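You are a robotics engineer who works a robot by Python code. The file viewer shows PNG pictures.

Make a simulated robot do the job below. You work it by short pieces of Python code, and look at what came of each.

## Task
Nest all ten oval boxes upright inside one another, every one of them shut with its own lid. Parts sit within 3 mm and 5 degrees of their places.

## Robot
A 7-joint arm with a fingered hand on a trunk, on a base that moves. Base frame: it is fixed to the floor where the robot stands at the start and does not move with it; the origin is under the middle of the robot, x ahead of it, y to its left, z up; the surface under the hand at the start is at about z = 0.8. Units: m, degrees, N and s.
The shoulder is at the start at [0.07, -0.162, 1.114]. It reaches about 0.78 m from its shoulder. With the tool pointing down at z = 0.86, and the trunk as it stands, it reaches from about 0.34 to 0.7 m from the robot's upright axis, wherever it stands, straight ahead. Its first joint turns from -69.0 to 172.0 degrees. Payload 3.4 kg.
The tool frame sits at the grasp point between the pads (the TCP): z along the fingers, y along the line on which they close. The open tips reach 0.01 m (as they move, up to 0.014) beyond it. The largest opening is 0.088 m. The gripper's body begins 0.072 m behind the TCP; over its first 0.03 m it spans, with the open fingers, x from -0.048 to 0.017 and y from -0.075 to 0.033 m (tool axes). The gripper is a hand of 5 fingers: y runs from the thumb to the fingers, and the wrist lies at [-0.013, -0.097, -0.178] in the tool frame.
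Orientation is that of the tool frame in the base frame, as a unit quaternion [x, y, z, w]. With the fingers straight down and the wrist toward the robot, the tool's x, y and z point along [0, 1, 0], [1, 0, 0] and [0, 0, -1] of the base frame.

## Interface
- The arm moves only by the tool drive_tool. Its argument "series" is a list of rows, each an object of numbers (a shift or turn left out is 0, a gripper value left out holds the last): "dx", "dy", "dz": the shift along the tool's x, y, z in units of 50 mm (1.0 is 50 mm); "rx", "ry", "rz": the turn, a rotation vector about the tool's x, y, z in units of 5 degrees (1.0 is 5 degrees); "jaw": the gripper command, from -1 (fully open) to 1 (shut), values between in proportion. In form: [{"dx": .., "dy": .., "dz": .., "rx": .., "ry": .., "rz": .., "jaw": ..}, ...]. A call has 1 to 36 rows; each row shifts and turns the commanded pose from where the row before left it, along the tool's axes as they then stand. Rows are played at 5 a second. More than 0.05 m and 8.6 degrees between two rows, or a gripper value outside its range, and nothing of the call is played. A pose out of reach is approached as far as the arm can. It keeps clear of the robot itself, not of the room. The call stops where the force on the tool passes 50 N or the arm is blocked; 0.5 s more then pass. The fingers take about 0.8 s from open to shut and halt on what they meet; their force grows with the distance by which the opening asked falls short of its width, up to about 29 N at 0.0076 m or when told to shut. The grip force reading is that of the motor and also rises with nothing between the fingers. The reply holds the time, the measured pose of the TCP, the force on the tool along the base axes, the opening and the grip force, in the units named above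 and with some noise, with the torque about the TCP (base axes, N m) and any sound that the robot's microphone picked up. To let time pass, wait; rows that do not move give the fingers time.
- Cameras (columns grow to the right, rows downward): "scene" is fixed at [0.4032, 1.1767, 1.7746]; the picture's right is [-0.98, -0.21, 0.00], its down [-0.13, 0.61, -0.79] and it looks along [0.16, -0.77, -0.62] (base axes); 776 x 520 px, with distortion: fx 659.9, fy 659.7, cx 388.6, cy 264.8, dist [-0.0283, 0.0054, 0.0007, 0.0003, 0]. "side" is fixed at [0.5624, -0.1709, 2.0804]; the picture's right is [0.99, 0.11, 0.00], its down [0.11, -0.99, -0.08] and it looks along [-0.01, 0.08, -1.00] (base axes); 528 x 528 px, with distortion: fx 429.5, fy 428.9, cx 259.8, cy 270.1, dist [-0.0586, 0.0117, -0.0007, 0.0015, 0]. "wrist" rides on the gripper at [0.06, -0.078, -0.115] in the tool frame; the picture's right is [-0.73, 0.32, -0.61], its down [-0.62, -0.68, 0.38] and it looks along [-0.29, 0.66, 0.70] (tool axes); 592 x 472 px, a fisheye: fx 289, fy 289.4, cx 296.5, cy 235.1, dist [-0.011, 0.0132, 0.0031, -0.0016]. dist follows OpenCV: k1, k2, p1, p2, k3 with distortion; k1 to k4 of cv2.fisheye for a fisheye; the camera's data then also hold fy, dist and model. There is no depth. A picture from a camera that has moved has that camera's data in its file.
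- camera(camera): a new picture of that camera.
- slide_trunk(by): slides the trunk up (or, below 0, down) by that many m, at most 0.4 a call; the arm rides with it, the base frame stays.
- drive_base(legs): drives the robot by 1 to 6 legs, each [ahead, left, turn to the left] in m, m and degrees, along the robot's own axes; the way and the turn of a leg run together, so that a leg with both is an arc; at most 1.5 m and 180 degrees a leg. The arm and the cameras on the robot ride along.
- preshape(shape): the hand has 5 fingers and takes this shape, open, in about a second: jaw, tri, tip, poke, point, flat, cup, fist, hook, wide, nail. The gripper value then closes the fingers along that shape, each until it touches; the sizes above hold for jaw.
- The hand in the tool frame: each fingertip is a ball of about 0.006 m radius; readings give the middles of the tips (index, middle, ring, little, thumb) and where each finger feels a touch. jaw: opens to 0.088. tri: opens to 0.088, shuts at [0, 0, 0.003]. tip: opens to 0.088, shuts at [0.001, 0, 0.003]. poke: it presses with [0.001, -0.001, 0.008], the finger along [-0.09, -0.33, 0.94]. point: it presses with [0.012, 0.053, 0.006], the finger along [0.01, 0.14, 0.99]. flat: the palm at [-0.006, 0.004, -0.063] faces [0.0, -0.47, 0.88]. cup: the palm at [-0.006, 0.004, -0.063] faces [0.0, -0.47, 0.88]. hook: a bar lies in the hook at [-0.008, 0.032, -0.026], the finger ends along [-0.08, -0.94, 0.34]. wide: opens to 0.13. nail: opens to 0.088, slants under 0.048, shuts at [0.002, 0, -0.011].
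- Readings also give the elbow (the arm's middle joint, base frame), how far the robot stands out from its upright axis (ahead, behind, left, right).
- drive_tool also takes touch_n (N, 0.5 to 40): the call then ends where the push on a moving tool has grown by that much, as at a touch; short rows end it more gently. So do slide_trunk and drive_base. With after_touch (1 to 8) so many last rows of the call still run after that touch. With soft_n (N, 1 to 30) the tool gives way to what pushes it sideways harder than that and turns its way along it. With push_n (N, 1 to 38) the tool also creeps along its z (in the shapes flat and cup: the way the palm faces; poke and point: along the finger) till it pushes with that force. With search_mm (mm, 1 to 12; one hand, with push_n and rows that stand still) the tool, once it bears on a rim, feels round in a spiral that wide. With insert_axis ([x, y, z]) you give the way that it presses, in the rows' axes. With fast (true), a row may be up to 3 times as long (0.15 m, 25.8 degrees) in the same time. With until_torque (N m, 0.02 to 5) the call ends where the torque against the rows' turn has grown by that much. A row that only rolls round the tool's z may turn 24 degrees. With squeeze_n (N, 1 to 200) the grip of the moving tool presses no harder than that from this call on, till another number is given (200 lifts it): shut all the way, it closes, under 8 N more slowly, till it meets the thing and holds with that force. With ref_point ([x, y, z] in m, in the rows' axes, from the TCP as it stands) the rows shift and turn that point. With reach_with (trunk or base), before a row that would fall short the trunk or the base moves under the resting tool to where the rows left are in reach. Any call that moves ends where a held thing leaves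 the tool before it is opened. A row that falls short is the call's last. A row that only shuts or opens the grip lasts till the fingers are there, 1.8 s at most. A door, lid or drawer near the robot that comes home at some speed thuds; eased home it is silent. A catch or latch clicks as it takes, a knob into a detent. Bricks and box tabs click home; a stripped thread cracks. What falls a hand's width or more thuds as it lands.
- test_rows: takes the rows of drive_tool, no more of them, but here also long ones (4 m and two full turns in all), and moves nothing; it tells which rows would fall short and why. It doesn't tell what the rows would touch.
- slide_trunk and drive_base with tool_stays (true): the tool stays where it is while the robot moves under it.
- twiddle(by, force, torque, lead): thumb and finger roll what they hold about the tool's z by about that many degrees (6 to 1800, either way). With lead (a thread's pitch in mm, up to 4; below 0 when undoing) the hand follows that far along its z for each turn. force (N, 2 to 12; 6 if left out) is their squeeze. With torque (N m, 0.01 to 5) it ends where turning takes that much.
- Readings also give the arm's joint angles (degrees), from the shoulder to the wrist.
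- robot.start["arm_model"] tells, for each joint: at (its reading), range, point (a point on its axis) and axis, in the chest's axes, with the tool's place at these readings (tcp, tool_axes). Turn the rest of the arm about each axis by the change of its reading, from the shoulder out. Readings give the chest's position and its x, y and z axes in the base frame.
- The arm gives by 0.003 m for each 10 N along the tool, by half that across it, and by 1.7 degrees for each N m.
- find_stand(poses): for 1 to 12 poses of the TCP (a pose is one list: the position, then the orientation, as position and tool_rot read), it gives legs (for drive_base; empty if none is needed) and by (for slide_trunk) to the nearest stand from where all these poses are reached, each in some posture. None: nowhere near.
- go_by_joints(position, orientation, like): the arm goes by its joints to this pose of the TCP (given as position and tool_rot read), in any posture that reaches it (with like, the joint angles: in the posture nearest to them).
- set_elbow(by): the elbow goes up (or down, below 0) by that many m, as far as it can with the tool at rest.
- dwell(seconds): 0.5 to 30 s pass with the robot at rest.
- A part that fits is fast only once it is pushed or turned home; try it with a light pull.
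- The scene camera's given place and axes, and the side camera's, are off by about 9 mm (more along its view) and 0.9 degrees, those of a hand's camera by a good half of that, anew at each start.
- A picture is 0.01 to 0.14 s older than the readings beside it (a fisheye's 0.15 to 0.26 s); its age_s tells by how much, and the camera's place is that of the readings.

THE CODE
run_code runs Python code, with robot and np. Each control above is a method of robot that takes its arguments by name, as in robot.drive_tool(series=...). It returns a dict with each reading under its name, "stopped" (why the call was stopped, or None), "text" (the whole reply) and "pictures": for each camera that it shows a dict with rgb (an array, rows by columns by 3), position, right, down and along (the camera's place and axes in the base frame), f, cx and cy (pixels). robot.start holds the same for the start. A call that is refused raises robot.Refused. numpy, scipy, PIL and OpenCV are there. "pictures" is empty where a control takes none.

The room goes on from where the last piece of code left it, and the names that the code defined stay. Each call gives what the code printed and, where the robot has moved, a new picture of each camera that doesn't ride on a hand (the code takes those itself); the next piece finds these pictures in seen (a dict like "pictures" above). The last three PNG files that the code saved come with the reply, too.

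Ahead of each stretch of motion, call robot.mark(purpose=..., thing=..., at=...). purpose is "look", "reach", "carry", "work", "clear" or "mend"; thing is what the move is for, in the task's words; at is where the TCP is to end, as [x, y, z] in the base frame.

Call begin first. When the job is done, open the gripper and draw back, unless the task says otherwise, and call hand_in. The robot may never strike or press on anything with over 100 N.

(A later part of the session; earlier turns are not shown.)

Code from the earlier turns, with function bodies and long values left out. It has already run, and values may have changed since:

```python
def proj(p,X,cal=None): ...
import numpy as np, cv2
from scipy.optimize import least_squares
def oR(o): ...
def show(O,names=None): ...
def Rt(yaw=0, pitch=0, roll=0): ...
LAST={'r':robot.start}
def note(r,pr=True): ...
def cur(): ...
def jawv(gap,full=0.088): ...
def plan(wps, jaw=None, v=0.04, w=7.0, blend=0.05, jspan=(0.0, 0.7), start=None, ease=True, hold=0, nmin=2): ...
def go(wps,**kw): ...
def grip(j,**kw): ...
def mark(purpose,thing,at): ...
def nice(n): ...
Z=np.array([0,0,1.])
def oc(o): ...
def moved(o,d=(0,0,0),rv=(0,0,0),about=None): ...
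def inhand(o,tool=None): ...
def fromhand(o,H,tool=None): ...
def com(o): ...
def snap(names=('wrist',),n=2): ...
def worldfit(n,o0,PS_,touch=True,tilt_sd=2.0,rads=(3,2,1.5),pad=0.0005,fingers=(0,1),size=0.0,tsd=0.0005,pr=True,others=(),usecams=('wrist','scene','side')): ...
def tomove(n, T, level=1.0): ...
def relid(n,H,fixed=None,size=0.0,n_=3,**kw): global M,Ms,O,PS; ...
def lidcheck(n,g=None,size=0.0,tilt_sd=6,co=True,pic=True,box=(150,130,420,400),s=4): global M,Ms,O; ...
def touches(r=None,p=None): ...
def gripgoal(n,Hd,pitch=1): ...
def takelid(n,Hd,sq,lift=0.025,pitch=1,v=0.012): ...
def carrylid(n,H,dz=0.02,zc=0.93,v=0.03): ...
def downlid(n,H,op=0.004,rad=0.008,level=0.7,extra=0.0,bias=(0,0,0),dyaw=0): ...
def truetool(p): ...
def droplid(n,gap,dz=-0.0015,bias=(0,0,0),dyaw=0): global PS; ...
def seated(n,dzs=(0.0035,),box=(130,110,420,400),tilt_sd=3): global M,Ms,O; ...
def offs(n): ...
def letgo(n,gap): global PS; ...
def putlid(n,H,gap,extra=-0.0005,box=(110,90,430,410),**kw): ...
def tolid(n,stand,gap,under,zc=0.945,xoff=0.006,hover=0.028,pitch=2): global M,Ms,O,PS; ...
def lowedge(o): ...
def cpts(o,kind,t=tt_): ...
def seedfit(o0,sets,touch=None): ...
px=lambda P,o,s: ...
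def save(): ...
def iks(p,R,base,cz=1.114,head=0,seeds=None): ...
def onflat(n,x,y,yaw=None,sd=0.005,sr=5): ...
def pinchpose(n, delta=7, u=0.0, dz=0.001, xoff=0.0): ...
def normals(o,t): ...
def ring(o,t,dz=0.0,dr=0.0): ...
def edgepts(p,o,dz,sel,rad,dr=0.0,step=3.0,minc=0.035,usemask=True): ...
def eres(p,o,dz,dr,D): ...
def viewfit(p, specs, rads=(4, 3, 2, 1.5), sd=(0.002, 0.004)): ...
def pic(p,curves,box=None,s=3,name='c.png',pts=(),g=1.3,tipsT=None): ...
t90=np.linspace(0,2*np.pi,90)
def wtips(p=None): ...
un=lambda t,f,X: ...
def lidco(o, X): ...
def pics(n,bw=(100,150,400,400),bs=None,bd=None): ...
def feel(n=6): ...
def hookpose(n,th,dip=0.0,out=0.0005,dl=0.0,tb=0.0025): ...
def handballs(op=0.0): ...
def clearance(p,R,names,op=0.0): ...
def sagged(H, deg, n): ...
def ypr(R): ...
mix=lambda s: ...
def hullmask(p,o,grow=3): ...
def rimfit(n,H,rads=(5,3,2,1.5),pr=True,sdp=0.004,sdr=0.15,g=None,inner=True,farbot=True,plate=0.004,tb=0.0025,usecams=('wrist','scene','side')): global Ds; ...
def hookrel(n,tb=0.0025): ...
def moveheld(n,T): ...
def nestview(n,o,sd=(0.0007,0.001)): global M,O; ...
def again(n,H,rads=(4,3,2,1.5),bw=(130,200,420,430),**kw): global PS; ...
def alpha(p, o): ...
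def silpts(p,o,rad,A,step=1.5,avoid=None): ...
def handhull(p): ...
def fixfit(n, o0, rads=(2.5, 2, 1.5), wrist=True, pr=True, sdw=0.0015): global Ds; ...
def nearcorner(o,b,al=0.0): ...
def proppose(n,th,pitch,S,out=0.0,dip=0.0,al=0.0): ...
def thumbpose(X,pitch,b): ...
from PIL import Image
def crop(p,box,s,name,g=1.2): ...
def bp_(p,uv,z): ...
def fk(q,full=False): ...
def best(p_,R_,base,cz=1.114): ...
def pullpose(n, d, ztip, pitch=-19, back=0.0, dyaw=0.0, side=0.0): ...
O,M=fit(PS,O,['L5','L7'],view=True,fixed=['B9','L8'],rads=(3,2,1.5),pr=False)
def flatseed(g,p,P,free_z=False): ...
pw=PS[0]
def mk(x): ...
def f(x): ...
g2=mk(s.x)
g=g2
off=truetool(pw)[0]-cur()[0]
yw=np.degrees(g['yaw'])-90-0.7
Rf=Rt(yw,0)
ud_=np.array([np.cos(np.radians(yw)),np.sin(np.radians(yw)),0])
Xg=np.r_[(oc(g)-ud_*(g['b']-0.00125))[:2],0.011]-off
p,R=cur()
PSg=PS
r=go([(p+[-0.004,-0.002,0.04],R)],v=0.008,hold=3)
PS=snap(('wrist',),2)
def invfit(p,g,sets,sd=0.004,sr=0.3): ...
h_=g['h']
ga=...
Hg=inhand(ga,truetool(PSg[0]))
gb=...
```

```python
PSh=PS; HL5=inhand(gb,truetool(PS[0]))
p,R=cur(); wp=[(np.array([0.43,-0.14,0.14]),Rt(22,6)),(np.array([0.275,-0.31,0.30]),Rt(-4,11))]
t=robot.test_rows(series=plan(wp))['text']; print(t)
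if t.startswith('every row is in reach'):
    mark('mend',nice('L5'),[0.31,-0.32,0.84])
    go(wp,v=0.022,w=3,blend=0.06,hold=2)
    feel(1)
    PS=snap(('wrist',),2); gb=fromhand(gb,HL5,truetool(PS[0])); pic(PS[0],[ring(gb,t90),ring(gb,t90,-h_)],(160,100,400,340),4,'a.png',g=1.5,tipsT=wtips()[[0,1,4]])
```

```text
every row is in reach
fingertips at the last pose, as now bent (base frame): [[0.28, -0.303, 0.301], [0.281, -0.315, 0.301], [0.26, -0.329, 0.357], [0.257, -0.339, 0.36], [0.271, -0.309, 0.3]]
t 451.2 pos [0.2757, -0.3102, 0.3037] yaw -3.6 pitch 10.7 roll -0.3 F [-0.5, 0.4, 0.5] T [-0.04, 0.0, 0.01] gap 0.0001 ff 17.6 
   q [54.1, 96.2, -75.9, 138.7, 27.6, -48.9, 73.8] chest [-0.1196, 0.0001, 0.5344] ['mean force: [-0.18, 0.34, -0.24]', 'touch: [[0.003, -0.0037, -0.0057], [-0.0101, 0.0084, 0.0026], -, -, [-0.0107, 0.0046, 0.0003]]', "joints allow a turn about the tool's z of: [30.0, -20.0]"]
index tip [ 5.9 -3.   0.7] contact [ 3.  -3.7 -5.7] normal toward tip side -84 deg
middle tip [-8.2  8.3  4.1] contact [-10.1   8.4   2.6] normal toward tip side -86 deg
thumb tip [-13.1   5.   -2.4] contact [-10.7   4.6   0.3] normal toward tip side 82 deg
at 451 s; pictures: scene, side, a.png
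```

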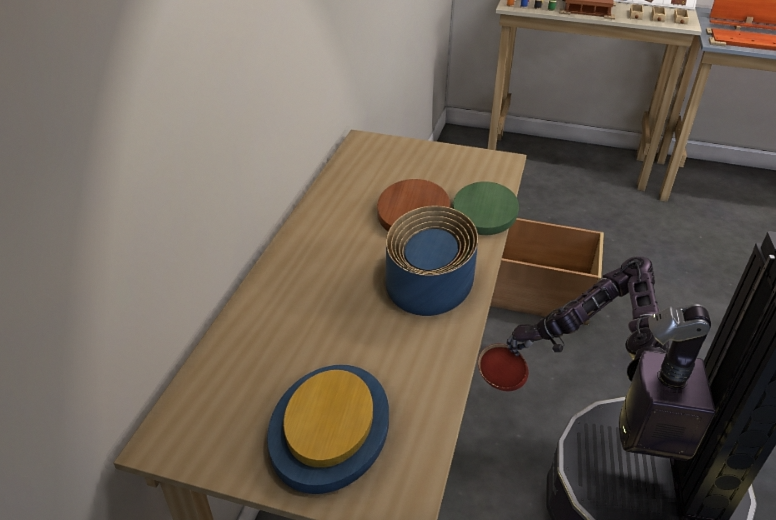

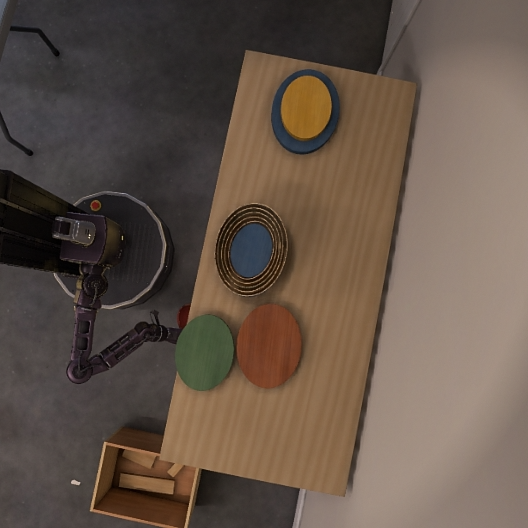

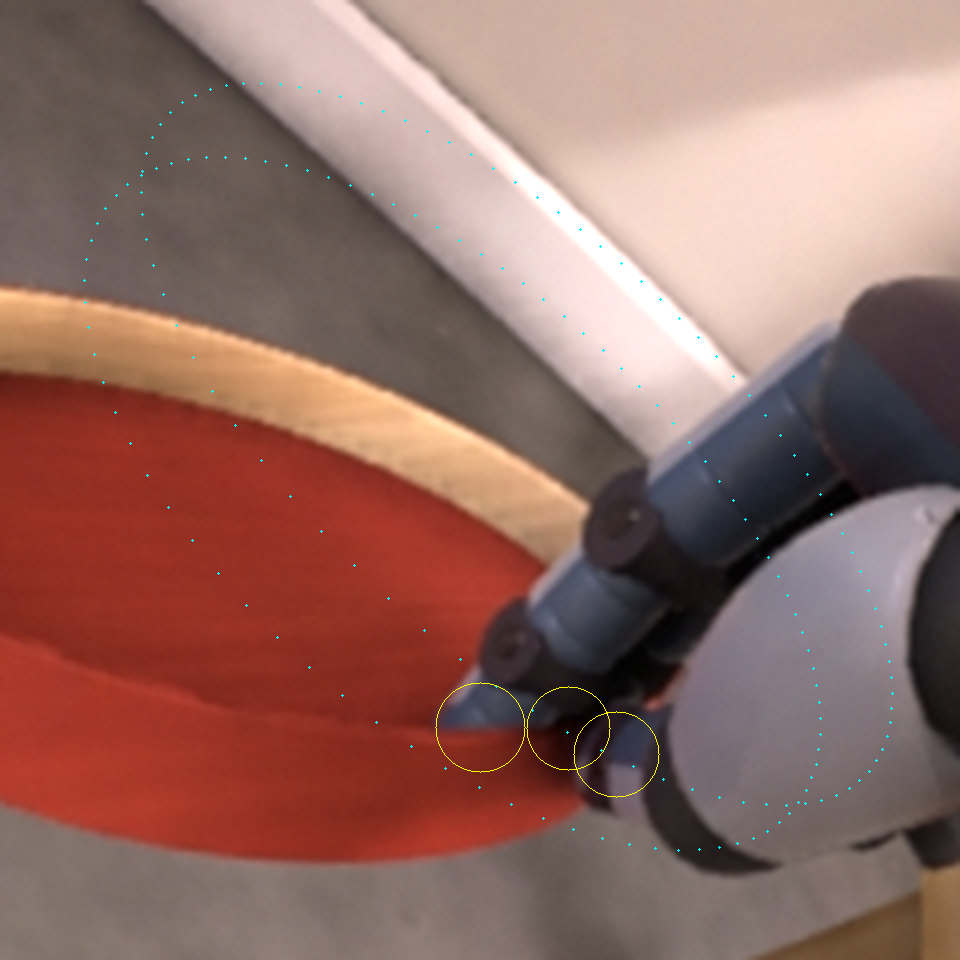

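```python
PS=snap(('wrist','scene','side'),2); crop(PS[0],None,2,'a.png',1.5); crop(PS[1],(460,300,580,410),8,'b.png',1.6); crop(PS[0],(230,220,370,340),7,'c.png',2.0)
print(LAST['r']['text'])
```

```text
time_s: 451.2
position: [0.2757, -0.3102, 0.3037]
tool_rot: [0.726, 0.681, 0.062, 0.07]
wrist_force: [-0.5, 0.4, 0.5]
mean force: [-0.18, 0.34, -0.24]
torque: [-0.04, 0.0, 0.01]
finger_gap: 0.0001
finger_force: 17.6
shape: tri
fingertips: [[0.0059, -0.003, 0.0007], [-0.0082, 0.0083, 0.0041], [-0.0207, -0.0044, -0.0547], [-0.0306, -0.0045, -0.0587], [-0.0131, 0.005, -0.0024]]
touch: [[0.003, -0.0037, -0.0057], [-0.0101, 0.0084, 0.0026], -, -, [-0.0107, 0.0046, 0.0003]]
joint angles: [54.1, 96.2, -75.9, 138.7, 27.6, -48.9, 73.8]
elbow: [-0.0488, -0.4721, 0.5425]
joints allow a turn about the tool's z of: [30.0, -20.0]
trunk travel left (down, up): [-0.02, 0.92]
robot x, y, heading: [-0.119, 0.0005, 0.4]
stands out: [0.428, 0.261, 0.261, 0.539]
chest position: [-0.1196, 0.0001, 0.5344]
chest axes: [[1.0, 0.0032, 0.0001], [-0.0032, 1.0, 0.0023], [-0.0001, -0.0023, 1.0]]
at 451 s; pictures: a.png, b.png, c.png
```

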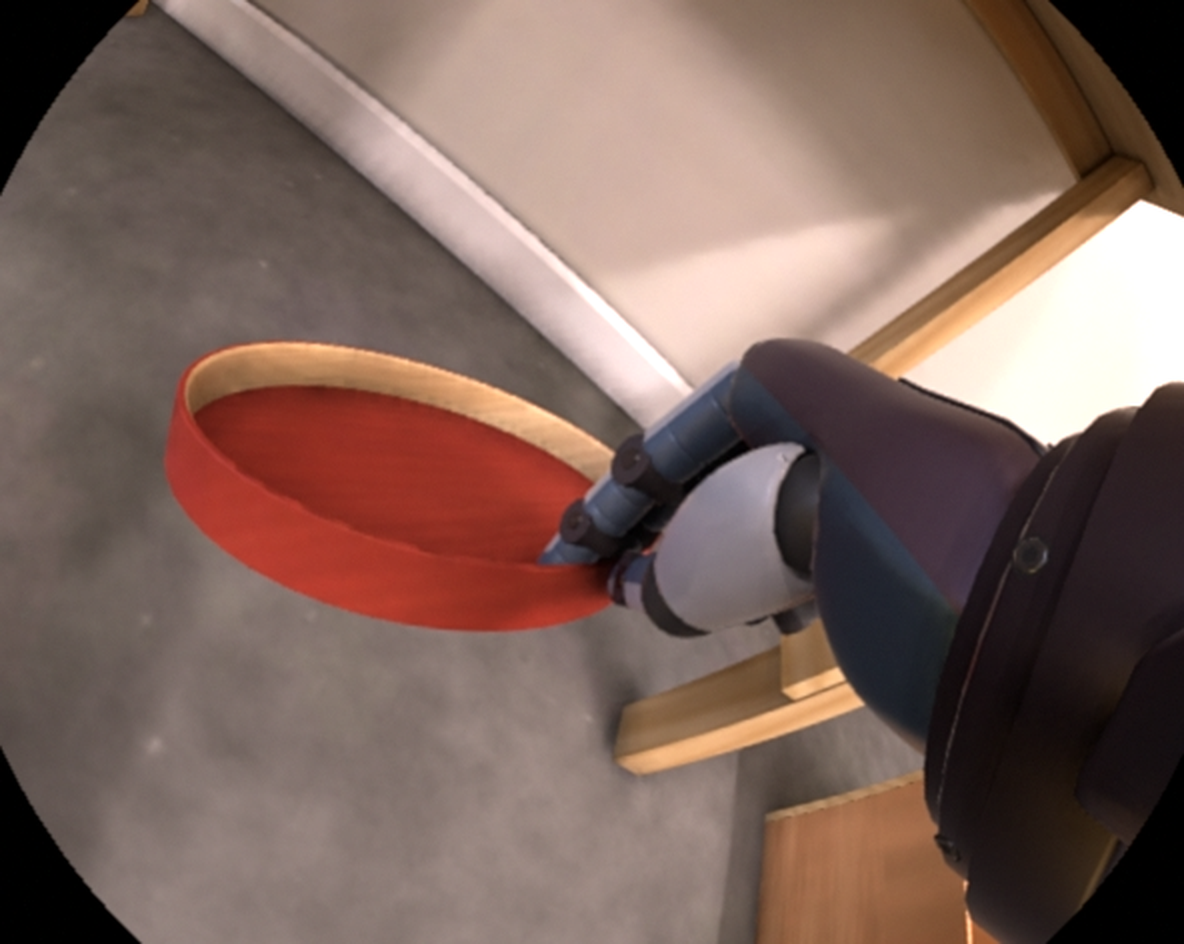

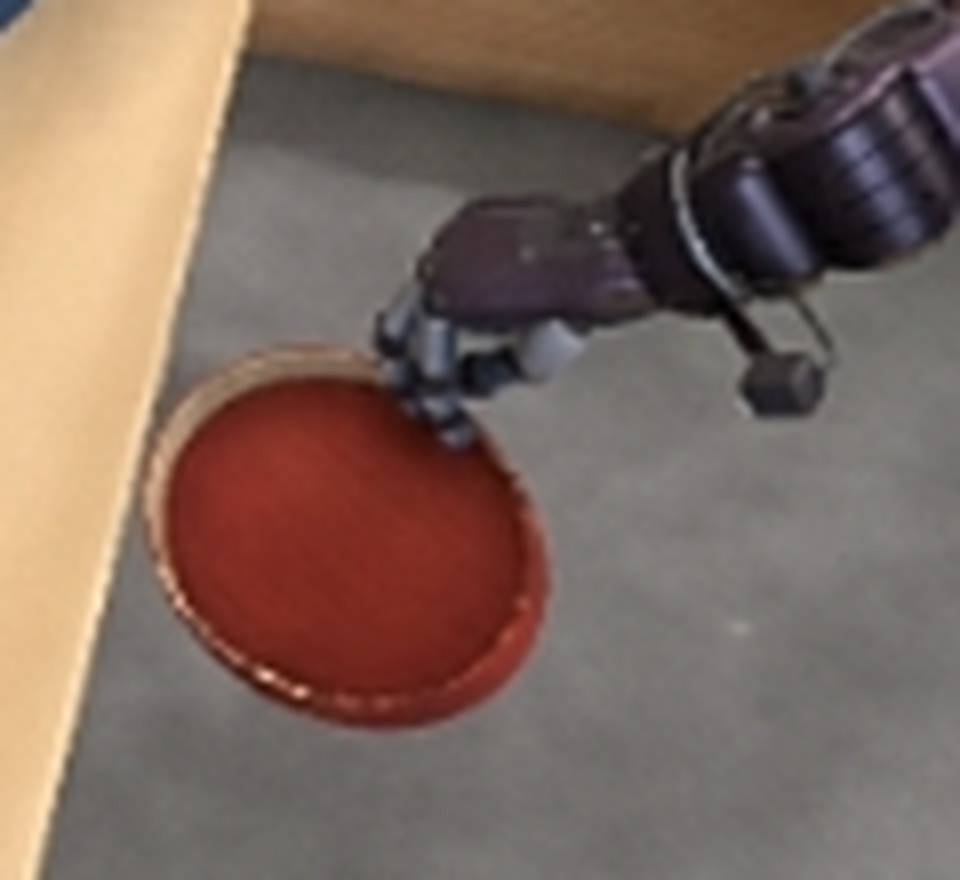

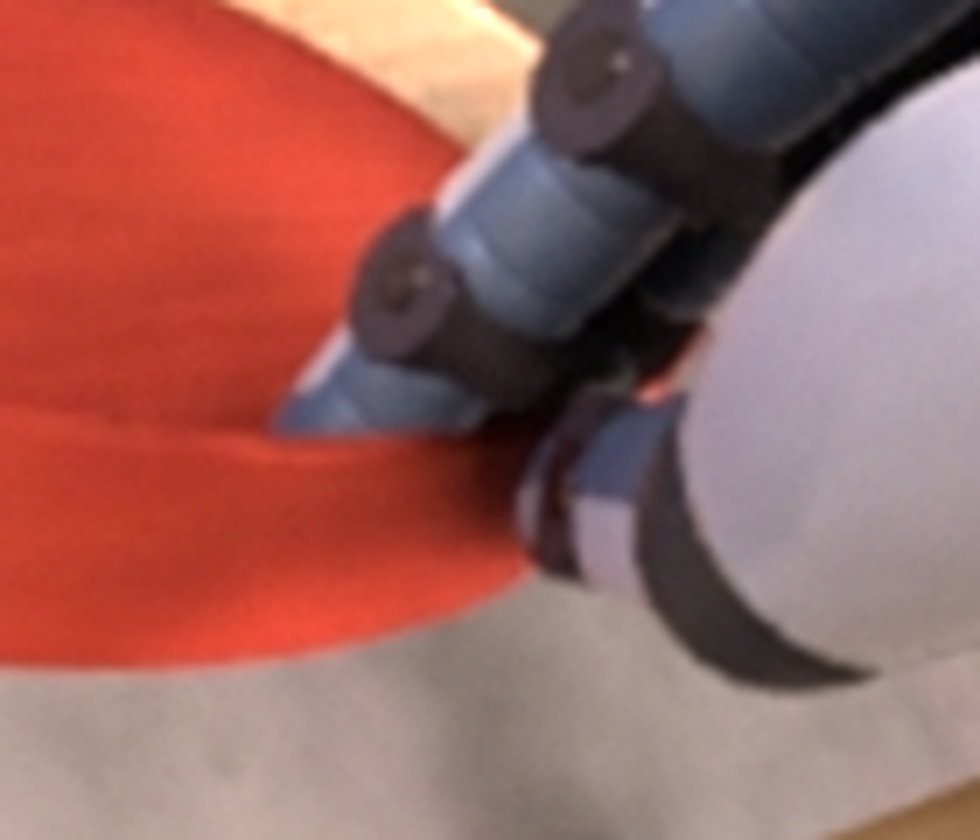

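```python
PSa=PS
r=robot.dwell(seconds=3); note(r); feel(1)
PS=snap(('wrist','scene','side'),2)
a=np.asarray(PSa[0]['rgb'],float); b_=np.asarray(PS[0]['rgb'],float)
im=np.stack([a[...,0],b_[...,0],b_[...,0]],-1)[150:340,60:400]; Image.fromarray(np.clip(im*1.6,0,255).astype('uint8')).resize((340*3,190*3),Image.LANCZOS).save('a.png')
```

```text
t 454.2 pos [0.2758, -0.3101, 0.3034] yaw -3.6 pitch 10.7 roll -0.3 F [0.4, 0.8, -0.4] T [0.0, -0.01, -0.02] gap 0.0001 ff 18.4 
   q [54.1, 96.1, -75.9, 138.7, 27.6, -48.9, 73.8] chest [-0.1196, 0.0001, 0.5344] ['mean force: [-0.1, -0.11, -0.37]', 'touch: [[0.0041, -0.0043, -0.0057], [-0.0101, 0.009, 0.0015], -, -, [-0.0108, 0.0055, 0.0014]]']
index tip [ 5.9 -3.   0.7] contact [ 4.1 -4.3 -5.7] normal toward tip side -79 deg
middle tip [-8.2  8.3  4.1] contact [-10.1   9.    1.5] normal toward tip side -75 deg
thumb tip [-13.1   5.   -2.4] contact [-10.8   5.5   1.4] normal toward tip side 83 deg
at 454 s; pictures: scene, side, a.png
```

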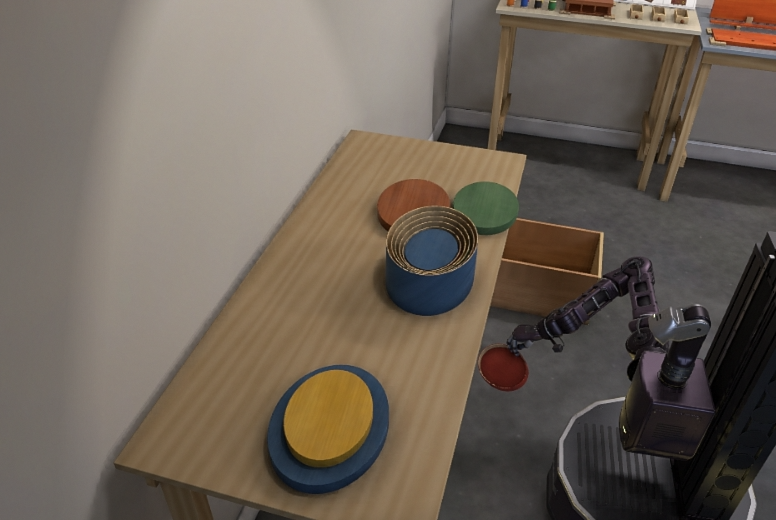

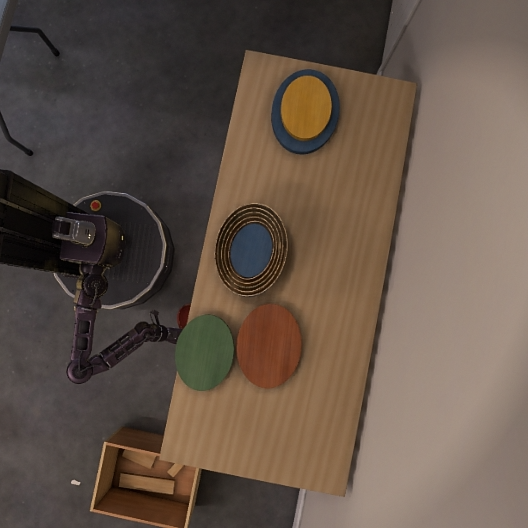

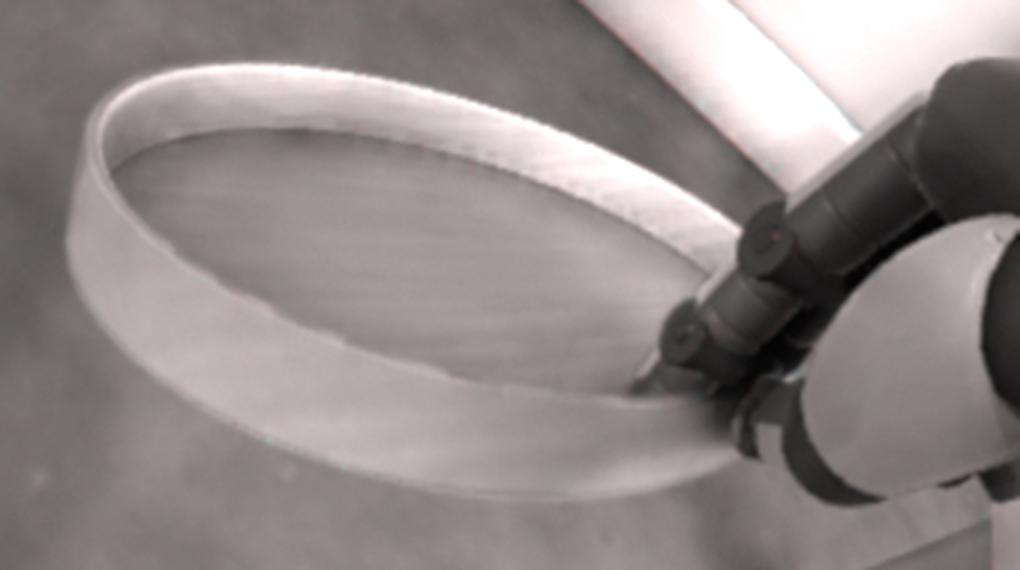

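```python
tp,tR=truetool(PS[0]); gb=fromhand(gb,HL5,(tp,tR)); gb=moved(gb,rv=Z*np.radians(42),about=tp); gb['h']=h_=0.0205
gb=invfit(PS[0],gb,[([(181,382),(205,355),(270,341),(350,347),(450,372),(540,408),(605,446)],0,0),([(165,460),(185,515),(250,568),(350,612),(460,631),(540,626),(605,608)],-h_,0),([(190,410),(215,447),(280,494),(360,530),(450,555),(535,562)],0,-0.0025),([(200,408),(245,390),(310,386),(400,400),(500,434),(585,476)],-h_+0.0045,-0.0025)],sd=0.01,sr=0.5)
show({'b':gb},['b']); B_=ring(gb,t90,-h_); print('lowest',B_[:,2].min(),'front',B_[:,0].max(),ring(gb,t90)[:,0].max(),'tilt',np.degrees(np.arccos(oR(gb)[2,2])),oR(gb)[:,2],tp)
print(lidco(gb,wtips()[[0,1,4]]))
pic(PS[0],[ring(gb,t90),ring(gb,t90,-h_)],(60,140,400,340),3,'a.png',g=1.5,tipsT=wtips()[[0,1,4]])
pic(PS[1],[ring(gb,t90),ring(gb,t90,-h_)],(460,300,580,410),8,'b.png',g=1.5,tipsT=wtips()[[0,1,4]])
HL5=inhand(gb,(tp,tR))
```

```text
[-7.5  0.2  4.9] [-15.7  22.1  -4.4] 29.402993604653254
b x 0.3172 y -0.2682 z 0.2760 yaw 131.0  len 178.6 wid 134.4 h 20.5 tilt -15.7 22.2
lowest 0.2269486952642798 front 0.38261371592731697 0.39025106193554904 tilt 27.154597592684762 [0.37255346 0.26362564 0.88977831] [ 0.27614426 -0.30931121  0.30275169]
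[[  2.7   3.6  17.8]
 [-15.7   1.6  16.8]
 [-15.8  -4.3  19. ]]
at 454 s; pictures: a.png, b.png
```

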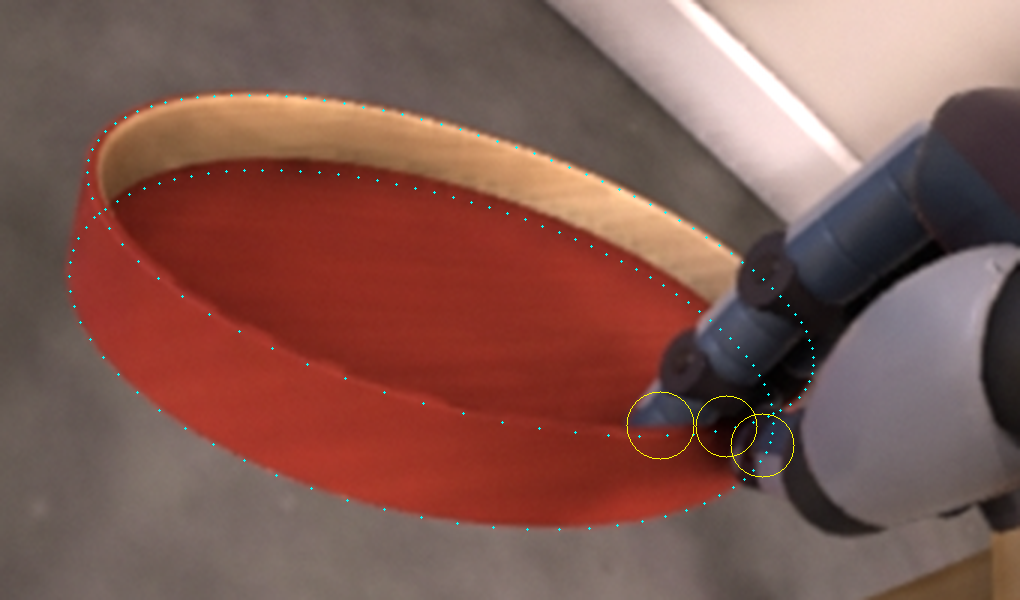

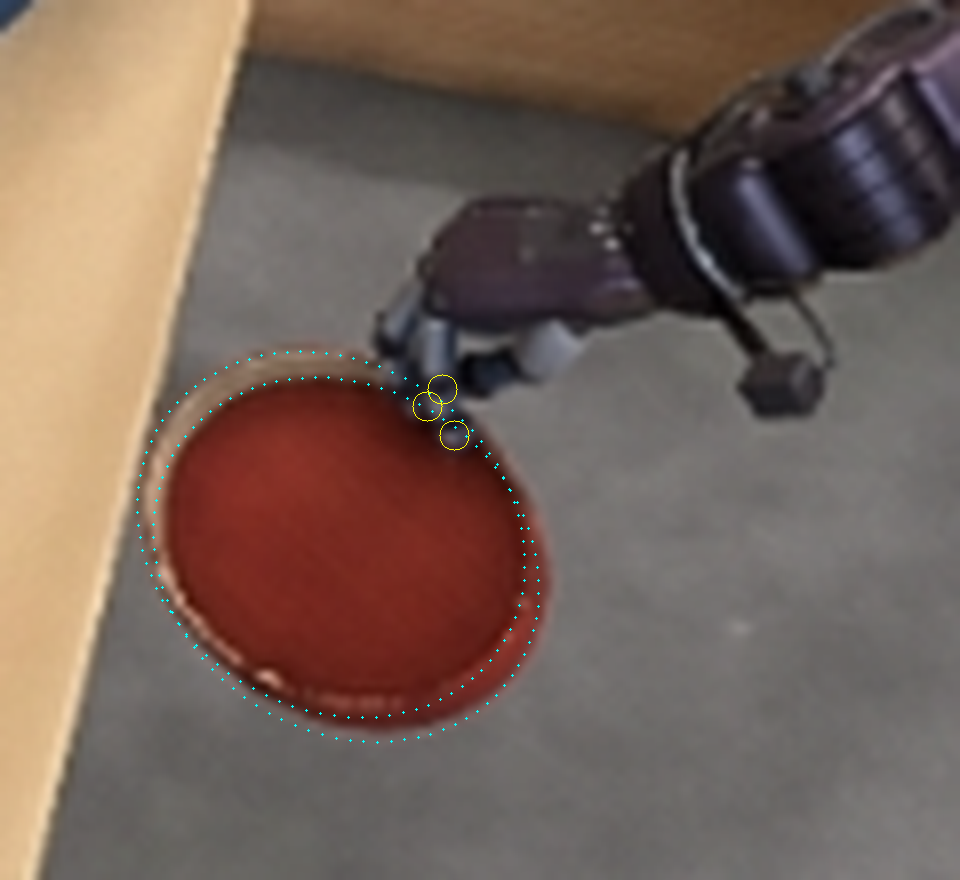

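```python
b0=(-0.119,0.0); cz=0.534
print('down',best((0.32,-0.245,0.022),Rt(-25,11),b0,cz))
for yw in (0,12):
  for x,z,pt in [(0.45,0.014,0),(0.44,0.06,18),(0.43,0.11,35),(0.43,0.16,50),(0.42,0.24,70),(0.39,0.33,85),(0.36,0.36,88)]:
    print(yw,x,z,pt,best((x,-0.21,z),Rt(yw,pt),b0,cz))
print('table')
for base in [(-0.17,0.27),(-0.15,0.30),(-0.12,0.33)]:
    print(base)
    for p_,R_ in [((0.30,0.24,0.95),Rt(-5,88)),((0.455,0.235,0.925),Rt(-5,90)),((0.375,0.24,0.81),Rt(-5,100)),((0.47,-0.008,0.97),Rt(-6,72)),((0.465,-0.006,0.925),Rt(-6,40))]:
        print('  ',p_,best(p_,R_,base))
```

```text
down (array([ -7.,   4.,   3.,  93., -19., -43.,  34.]), 0.0, 27)
0 0.45 0.014 0 (array([ 49.,  32., -88.,  55.,  30., -27.,  61.]), 0.0, 53)
0 0.44 0.06 18 (array([ 22.,  35., -46.,  77.,  -7., -31.,  62.]), 0.0, 50)
0 0.43 0.11 35 (array([ 10.,  35., -36.,  88., -40., -27.,  82.]), 0.0, 54)
0 0.43 0.16 50 (array([  3.,  31., -26.,  91., -73., -24., 105.]), 0.0, 53)
0 0.42 0.24 70 (array([  1.,  32., -24.,  96.,  74.,  34., -47.]), 0.0, 47)
0 0.39 0.33 85 (array([ -2.,  35., -22., 107.,  68.,  42., -44.]), 0.0, 37)
0 0.36 0.36 88 (array([-11.,  10.,   5., 115.,  10.,  20.,   1.]), 0.0, 29)
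12 0.45 0.014 0 (array([ 37.,  29., -56.,  52.,  45., -28.,  10.]), 0.0, 50)
12 0.44 0.06 18 (array([ 39.,  43., -77.,  73., -14., -19.,  86.]), 0.0, 62)
12 0.43 0.11 35 (array([  9.,  36., -30.,  84., -23.,  -9.,  62.]), 0.0, 59)
12 0.43 0.16 50 (array([  6.,  38., -29.,  87.,  78.,  14., -40.]), 0.0, 57)
12 0.42 0.24 70 (array([-2., 25., -8., 92., 13., 21., 12.]), 0.0, 48)
12 0.39 0.33 85 (array([ -6.,  23.,  -2., 104.,  14.,  27.,  11.]), 0.0, 40)
12 0.36 0.36 88 (array([-11.,  23.,   1., 112.,  15.,  25.,  11.]), 0.0, 32)
table
(-0.17, 0.27)
   (0.3, 0.24, 0.95) (array([ -2.,   7., -36., 114.,  62.,  41., -77.]), 0.0, 30)
   (0.455, 0.235, 0.925) (array([ 25.,   4., -36.,  74.,  59.,  49., -55.]), 0.0, 27)
   (0.375, 0.24, 0.81) (array([ 17.,  -9., -17.,  44.,  14.,  78., -23.]), 0.0, 3)
   (0.47, -0.008, 0.97) (array([ 22.,  36., -19.,  95., -63., -25.,  97.]), 0.0, 49)
   (0.465, -0.006, 0.925) (array([ 38.,  51., -38., 101.,   2., -45.,  60.]), 0.0, 36)
(-0.15, 0.3)
   (0.3, 0.24, 0.95) (array([   3.,   22.,  -46.,  119., -105.,  -55.,   97.]), 0.0, 25)
   (0.455, 0.235, 0.925) (array([ 20.,   8., -33.,  82.,  59.,  46., -55.]), 0.0, 31)
   (0.375, 0.24, 0.81) (array([ 10.,  -5., -16.,  55.,  14.,  74., -21.]), 0.0, 7)
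   (0.47, -0.008, 0.97) (array([ 17.,  38., -12.,  98., -63., -20.,  99.]), 0.0, 46)
   (0.465, -0.006, 0.925) (array([ 33.,  56., -35., 103.,   4., -42.,  61.]), 0.0, 39)
(-0.12, 0.33)
   (0.3, 0.24, 0.95) (array([  -4.,   28.,  -44.,  125., -107.,  -56.,   99.]), 0.0, 19)
   (0.455, 0.235, 0.925) (array([ 14.,  13., -30.,  91.,  59.,  44., -55.]), 0.0, 36)
   (0.375, 0.24, 0.81) (array([  3.,  -2., -13.,  65.,  12.,  71., -19.]), 0.0, 10)
   (0.47, -0.008, 0.97) (array([  9.,  41.,  -4., 102., -64., -17., 102.]), 0.0, 42)
   (0.465, -0.006, 0.925) (array([ 25.,  64., -30., 107.,   4., -39.,  65.]), 0.0, 37)
at 454 s; pictures: none, as the robot has not moved
```

```python
p,R=cur(); R1=Rt(-24,11); R2=Rt(-26,11)
wp=[(np.array([0.33,-0.245,0.085]),R1),(np.array([0.322,-0.247,0.040]),R2),(np.array([0.320,-0.247,0.0225]),R2)]
t=robot.test_rows(series=plan(wp))['text']; print(t)
if t.startswith('every row is in reach'):
    mark('mend',nice('L5'),wp[-1][0])
    r=go(wp,v=[0.022,0.01,0.006],w=3,blend=0.02)
    feel(1)
    r=grip(1,squeeze_n=3)
    r=go([(cur()[0]+[0,0,0.001],R2)],jaw=jawv(0.028),jspan=(0,0.01),hold=2)
    wp=[(np.array([0.325,-0.245,0.05]),R2),(np.array([0.44,-0.215,0.055]),Rt(10,0))]
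    r=go(wp,v=[0.012,0.03],blend=0.015,hold=2)
    PS=snap(('wrist','scene','side'),2); crop(PS[0],None,2,'a.png',1.5)
```

```text
every row is in reach
fingertips at the last pose, as now bent (base frame): [[0.319, -0.239, 0.021], [0.324, -0.257, 0.02], [0.297, -0.259, 0.076], [0.291, -0.267, 0.079], [0.318, -0.26, 0.026]]
t 458.5 pos [0.3193, -0.2468, 0.0231] yaw -26.2 pitch 11.2 roll 0.2 F [0.2, 0.2, 1.7] T [0.03, -0.17, 0.02] gap 0.0001 ff 18.7 
   q [32.6, 47.7, -86.9, 93.7, -11.4, -65.5, 114.5] chest [-0.1194, 0.0004, 0.5344] ['touch: [[0.002, -0.0084, -0.0015], [-0.0105, 0.0073, 0.0041], -, -, [-0.011, 0.0053, -0.0021]]', "joints allow a turn about the tool's z of: [20.0, -340.0]"]
index tip [ 4.6 -5.3  0.3] contact [ 2.  -8.4 -1.5] normal toward tip side -30 deg
middle tip [-8.5  9.3  4.3] contact [-10.5   7.3   4.1] normal toward tip side -6 deg
thumb tip [-14.1   4.   -2.2] contact [-11.    5.3  -2.1] normal toward tip side 4 deg
t 459.1 pos [0.3189, -0.2468, 0.0227] yaw -26.1 pitch 11.0 roll 0.1 F [-0.4, -0.9, -0.1] T [0.03, -0.05, 0.02] gap 0.0001 ff 5.7 
   q [32.6, 47.7, -87.0, 93.7, -11.3, -65.5, 114.4] chest [-0.1194, 0.0004, 0.5343] ['mean force: [-0.19, -0.08, 0.43]', 'touch: [-, [-0.0093, 0.0071, 0.0038], -, -, [-0.0088, 0.0036, -0.0006]]', "joints allow a turn about the tool's z of: [20.0, -340.0]"]
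t 460.4 pos [0.3192, -0.2471, 0.0234] yaw -26.1 pitch 11.0 roll 0.0 F [-0.4, 0.2, 0.1] T [0.03, 0.0, 0.02] gap 0.0278 ff 0.0 
   q [32.7, 47.8, -86.9, 93.8, -11.0, -65.5, 114.2] chest [-0.1194, 0.0004, 0.5344] ['mean force: [-0.07, 0.21, 0.03]', "joints allow a turn about the tool's z of: [20.0, -340.0]"]
t 462.7 pos [0.4409, -0.2126, 0.0548] yaw 10.1 pitch 0.0 roll 0.2 F [0.2, -1.5, -0.1] T [0.01, -0.02, 0.01] gap 0.0281 ff 0.1 
   q [61.9, 40.0, -107.6, 68.9, 33.9, -21.7, 65.1] chest [-0.1191, 0.0004, 0.5341] ['mean force: [-0.06, -0.08, -0.07]', "joints allow a turn about the tool's z of: [100.0, -20.0]"]
at 463 s; pictures: scene, side, a.png
```

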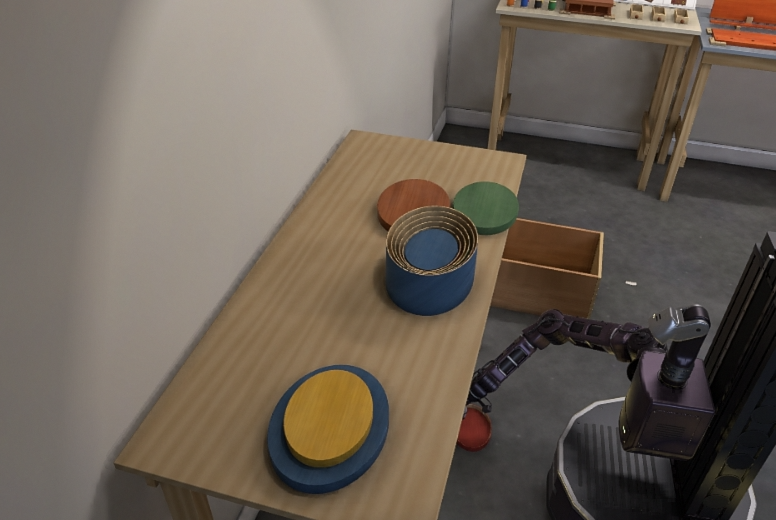

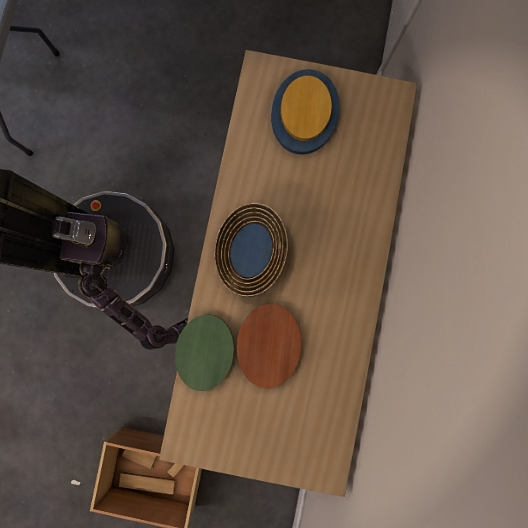

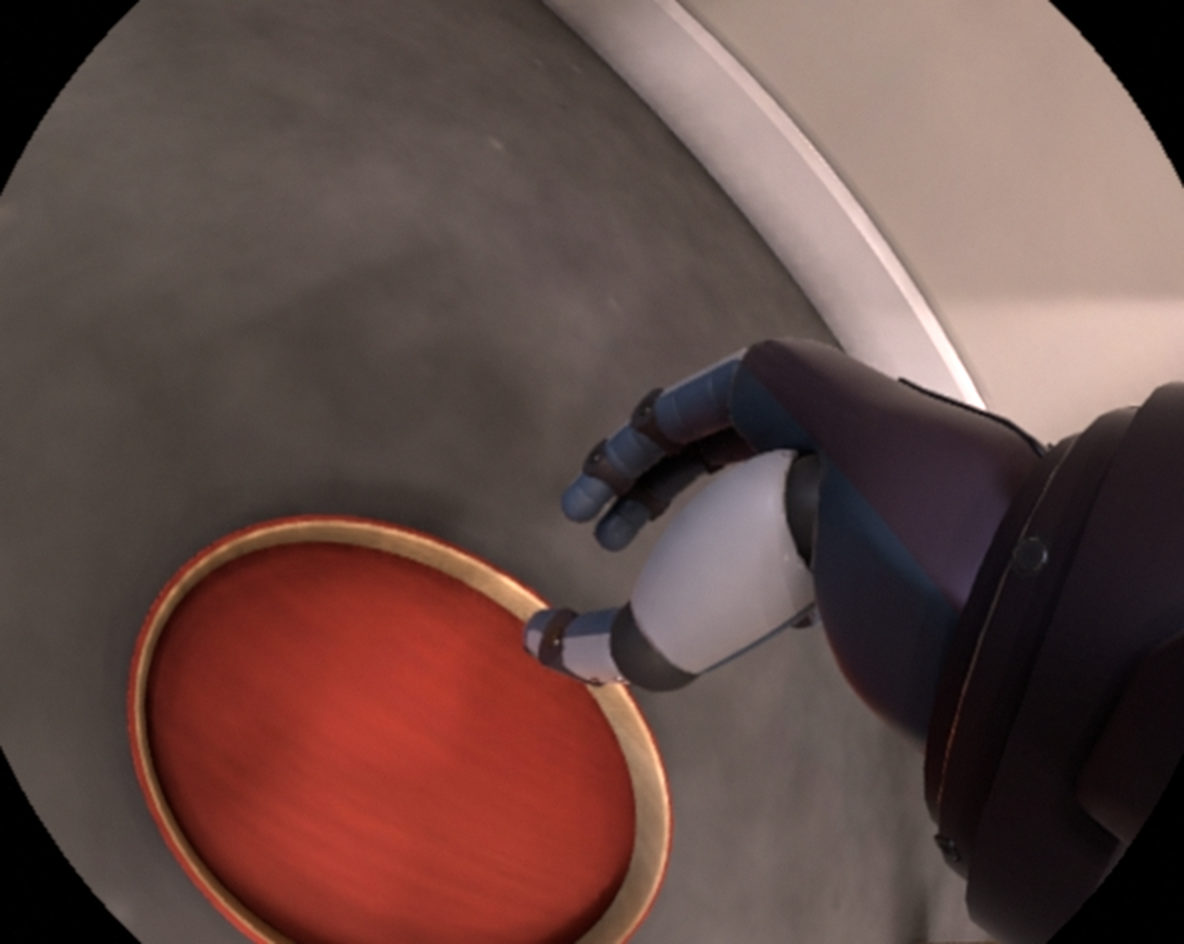

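```python
pw=PS[0]; g=dict(O['L5'],x=0.38,y=-0.22,z=0.0195,yaw=np.radians(105),tx=0.,ty=0.,h=0.0205)
P=np.array([(128,700),(145,615),(215,543),(320,514),(420,534),(520,583),(655,735),(672,820),(655,900),(160,840),(230,925)])/2-0.25
g=flatseed(g,pw,P); print(g['x'],g['y'],np.degrees(g['yaw']))
x=np.array([0,0,0,0,0,0.0025,0.016]);
def mk(x): return dict(g,x=g['x']+x[0],y=g['y']+x[1],yaw=g['yaw']+x[2],z=g['z']+x[3],b=g['b']+x[4])
for rad in (3,2,1.2):
    o=mk(x); S=[edgepts(pw,o,0,lambda t,f,X:f<0.02,rad,0.0003,minc=0.1),edgepts(pw,o,0,lambda t,f,X:f<-0.05,1.0,-x[5],minc=0.1),edgepts(pw,o,-x[6],lambda t,f,X:f<-0.05,rad,-x[5],minc=0.1)]
    f=lambda x:np.r_[eres(pw,mk(x),0,0,S[0])/0.4,eres(pw,mk(x),0,-x[5],S[1])/0.6,eres(pw,mk(x),-x[6],-x[5],S[2])/0.4,x[3]/0.003,x[4]/0.001,(x[5]-0.0025)/0.001]
    x=least_squares(f,x,loss='cauchy',x_scale=[.001,.001,.02,.001,.001,.001,.001]).x; print(np.round(x*1000,1),[len(s) for s in S])
g=mk(x); O['L5']=g; show(O,['L5'])
pic(pw,[ring(g,t90),ring(g,t90,-x[6],-x[5])],(40,230,360,472),3,'a.png',g=1.5,pts=S,tipsT=wtips()[[0,1,4]]); print(truetool(pw)[0]-cur()[0])
```

```text
0.38005733748406184 -0.23014716792092885 100.35884068833978
[ 0.3 -0.2  2.6 -2.6 -0.1  1.6 15.8] [133, 86, 159]
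[ 0.3 -0.2  3.8 -2.7 -0.1  1.7 15.6] [143, 71, 157]
[ 0.3 -0.1  3.9 -2.6 -0.2  1.8 15.4] [136, 83, 144]
L5 x 0.3803 y -0.2302 z 0.0169 yaw 100.6  len 178.6 wid 134.0 h 20.5 tilt 0.0 0.0
[-0.00118424 -0.00120726  0.00025095]
at 463 s; pictures: a.png
```

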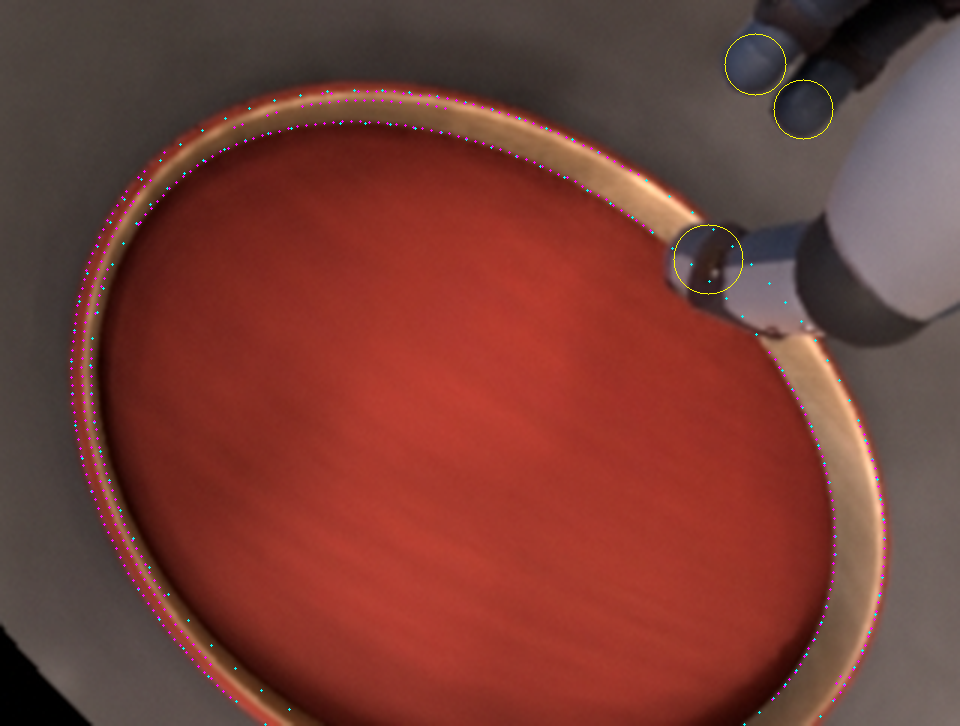

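```python
off=truetool(pw)[0]-cur()[0]; off[2]=0
yw=np.degrees(g['yaw'])-90; ud_=np.array([np.cos(np.radians(yw)),np.sin(np.radians(yw)),0]); Rf=Rt(yw,0)
Xg=np.r_[(oc(g)+ud_*(g['b']-0.001))[:2],0.012]-off
def arc(X0):
    return [(X0+ud_*dx+[0,0,dz],Rt(yw,pt)) for dx,dz,pt in [(-0.002,0.035,12),(-0.012,0.07,28),(-0.03,0.105,48),(-0.04,0.15,66),(-0.055,0.23,80),(-0.085,0.33,88)]]
t=robot.test_rows(series=plan([(Xg+[0,0,0.018],Rf),(Xg,Rf)]+arc(Xg)))['text']; print(t)
if t.startswith('every row is in reach'):
    mark('mend',nice('L5'),Xg)
    r=go([(Xg+[0,0,0.02],Rf),(Xg+[0,0,0.008],Rf)],v=0.008,blend=0.004)
    r=go([(Xg,Rf)],v=0.003,touch_n=2.0)
    p,R=cur()
    r=go([(p+[0,0,0.0008],R)],v=0.003,jaw=1,jspan=(0,0.01),squeeze_n=9,hold=4); feel(1)
    Xg=cur()[0]; W=arc(Xg)
    r=go(W[:3],v=0.012,w=5,blend=0.02,hold=2); feel(1)
    PS=snap(('wrist','scene','side'),2); crop(PS[0],None,2,'a.png',1.5)
```

```text
every row is in reach
fingertips at the last pose, as now bent (base frame): [[0.365, -0.225, 0.362], [0.369, -0.238, 0.362], [0.32, -0.262, 0.338], [0.317, -0.271, 0.337], [0.364, -0.232, 0.321]]
t 464.4 pos [0.4453, -0.2185, 0.0195] yaw 10.1 pitch 0.1 roll -0.2 F [0.9, -0.1, 0.1] T [-0.01, 0.0, 0.0] gap 0.0281 ff 0.0 
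   q [58.1, 34.4, -108.5, 56.6, 35.9, -15.1, 63.2] chest [-0.1182, 0.0015, 0.5335] ["joints allow a turn about the tool's z of: [90.0, -40.0]"]
t 465.8 pos [0.4472, -0.2175, 0.0152] yaw 10.7 pitch 0.1 roll -0.1 F [-0.9, -0.3, -0.5] T [-0.01, 0.01, -0.02] gap 0.0283 ff 0.0 STOP: stopped in row 4: the force on the tool changed by as much as was asked; the commanded pose now lies on the row's line, as far along as the tool got
   q [58.0, 33.1, -109.7, 54.3, 37.4, -13.5, 62.3] chest [-0.1182, 0.0015, 0.5335] ["joints allow a turn about the tool's z of: [80.0, -30.0]", "stopped in row 4: the force on the tool changed by as much as was asked; the commanded pose now lies on the row's line, as far along as the tool got"]
t 468.4 pos [0.4471, -0.2176, 0.0153] yaw 10.6 pitch 0.1 roll -0.1 F [0.1, -0.2, 0.2] T [0.0, 0.03, 0.01] gap 0.0 ff 9.5 
   q [57.9, 33.2, -109.7, 54.4, 37.4, -13.5, 62.4] chest [-0.1183, 0.0015, 0.5335] ['mean force: [-0.21, -0.17, 0.17]', 'touch: [[0.0065, -0.0032, 0.0036], [-0.0062, -0.0029, 0.0031], -, -, [-0.0004, -0.0057, 0.0032]]', "joints allow a turn about the tool's z of: [80.0, -30.0]"]
index tip [6.9 0.2 3.5] contact [ 6.5 -3.2  3.6] normal toward tip side 2 deg
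middle tip [-7.   0.4  2.7] contact [-6.2 -2.9  3.1] normal toward tip side 7 deg
thumb tip [  0.3 -10.    2.6] contact [-0.4 -5.7  3.2] normal toward tip side 8 deg
t 472.6 pos [0.4179, -0.2237, 0.1188] yaw 11.1 pitch 47.7 roll -0.0 F [-0.4, -0.1, 0.2] T [0.01, -0.03, 0.02] gap 0.0 ff 8.5 
   q [-0.1, 26.5, -12.3, 81.3, 1.5, 8.8, 24.3] chest [-0.1186, 0.0015, 0.533] ['mean force: [-0.05, -0.05, 0.07]', 'touch: [[0.0071, -0.0029, 0.0024], [-0.0074, -0.003, 0.0044], -, -, [-0.0009, -0.0047, 0.0018]]', "joints allow a turn about the tool's z of: [0.0, -270.0]"]
index tip [7.3 1.2 3.3] contact [ 7.1 -2.9  2.4] normal toward tip side -12 deg
middle tip [-7.   0.4  2.7] contact [-7.4 -3.   4.4] normal toward tip side 27 deg
thumb tip [ 0.3 -8.8  2.9] contact [-0.9 -4.7  1.8] normal toward tip side -15 deg
at 473 s; pictures: scene, side, a.png
```

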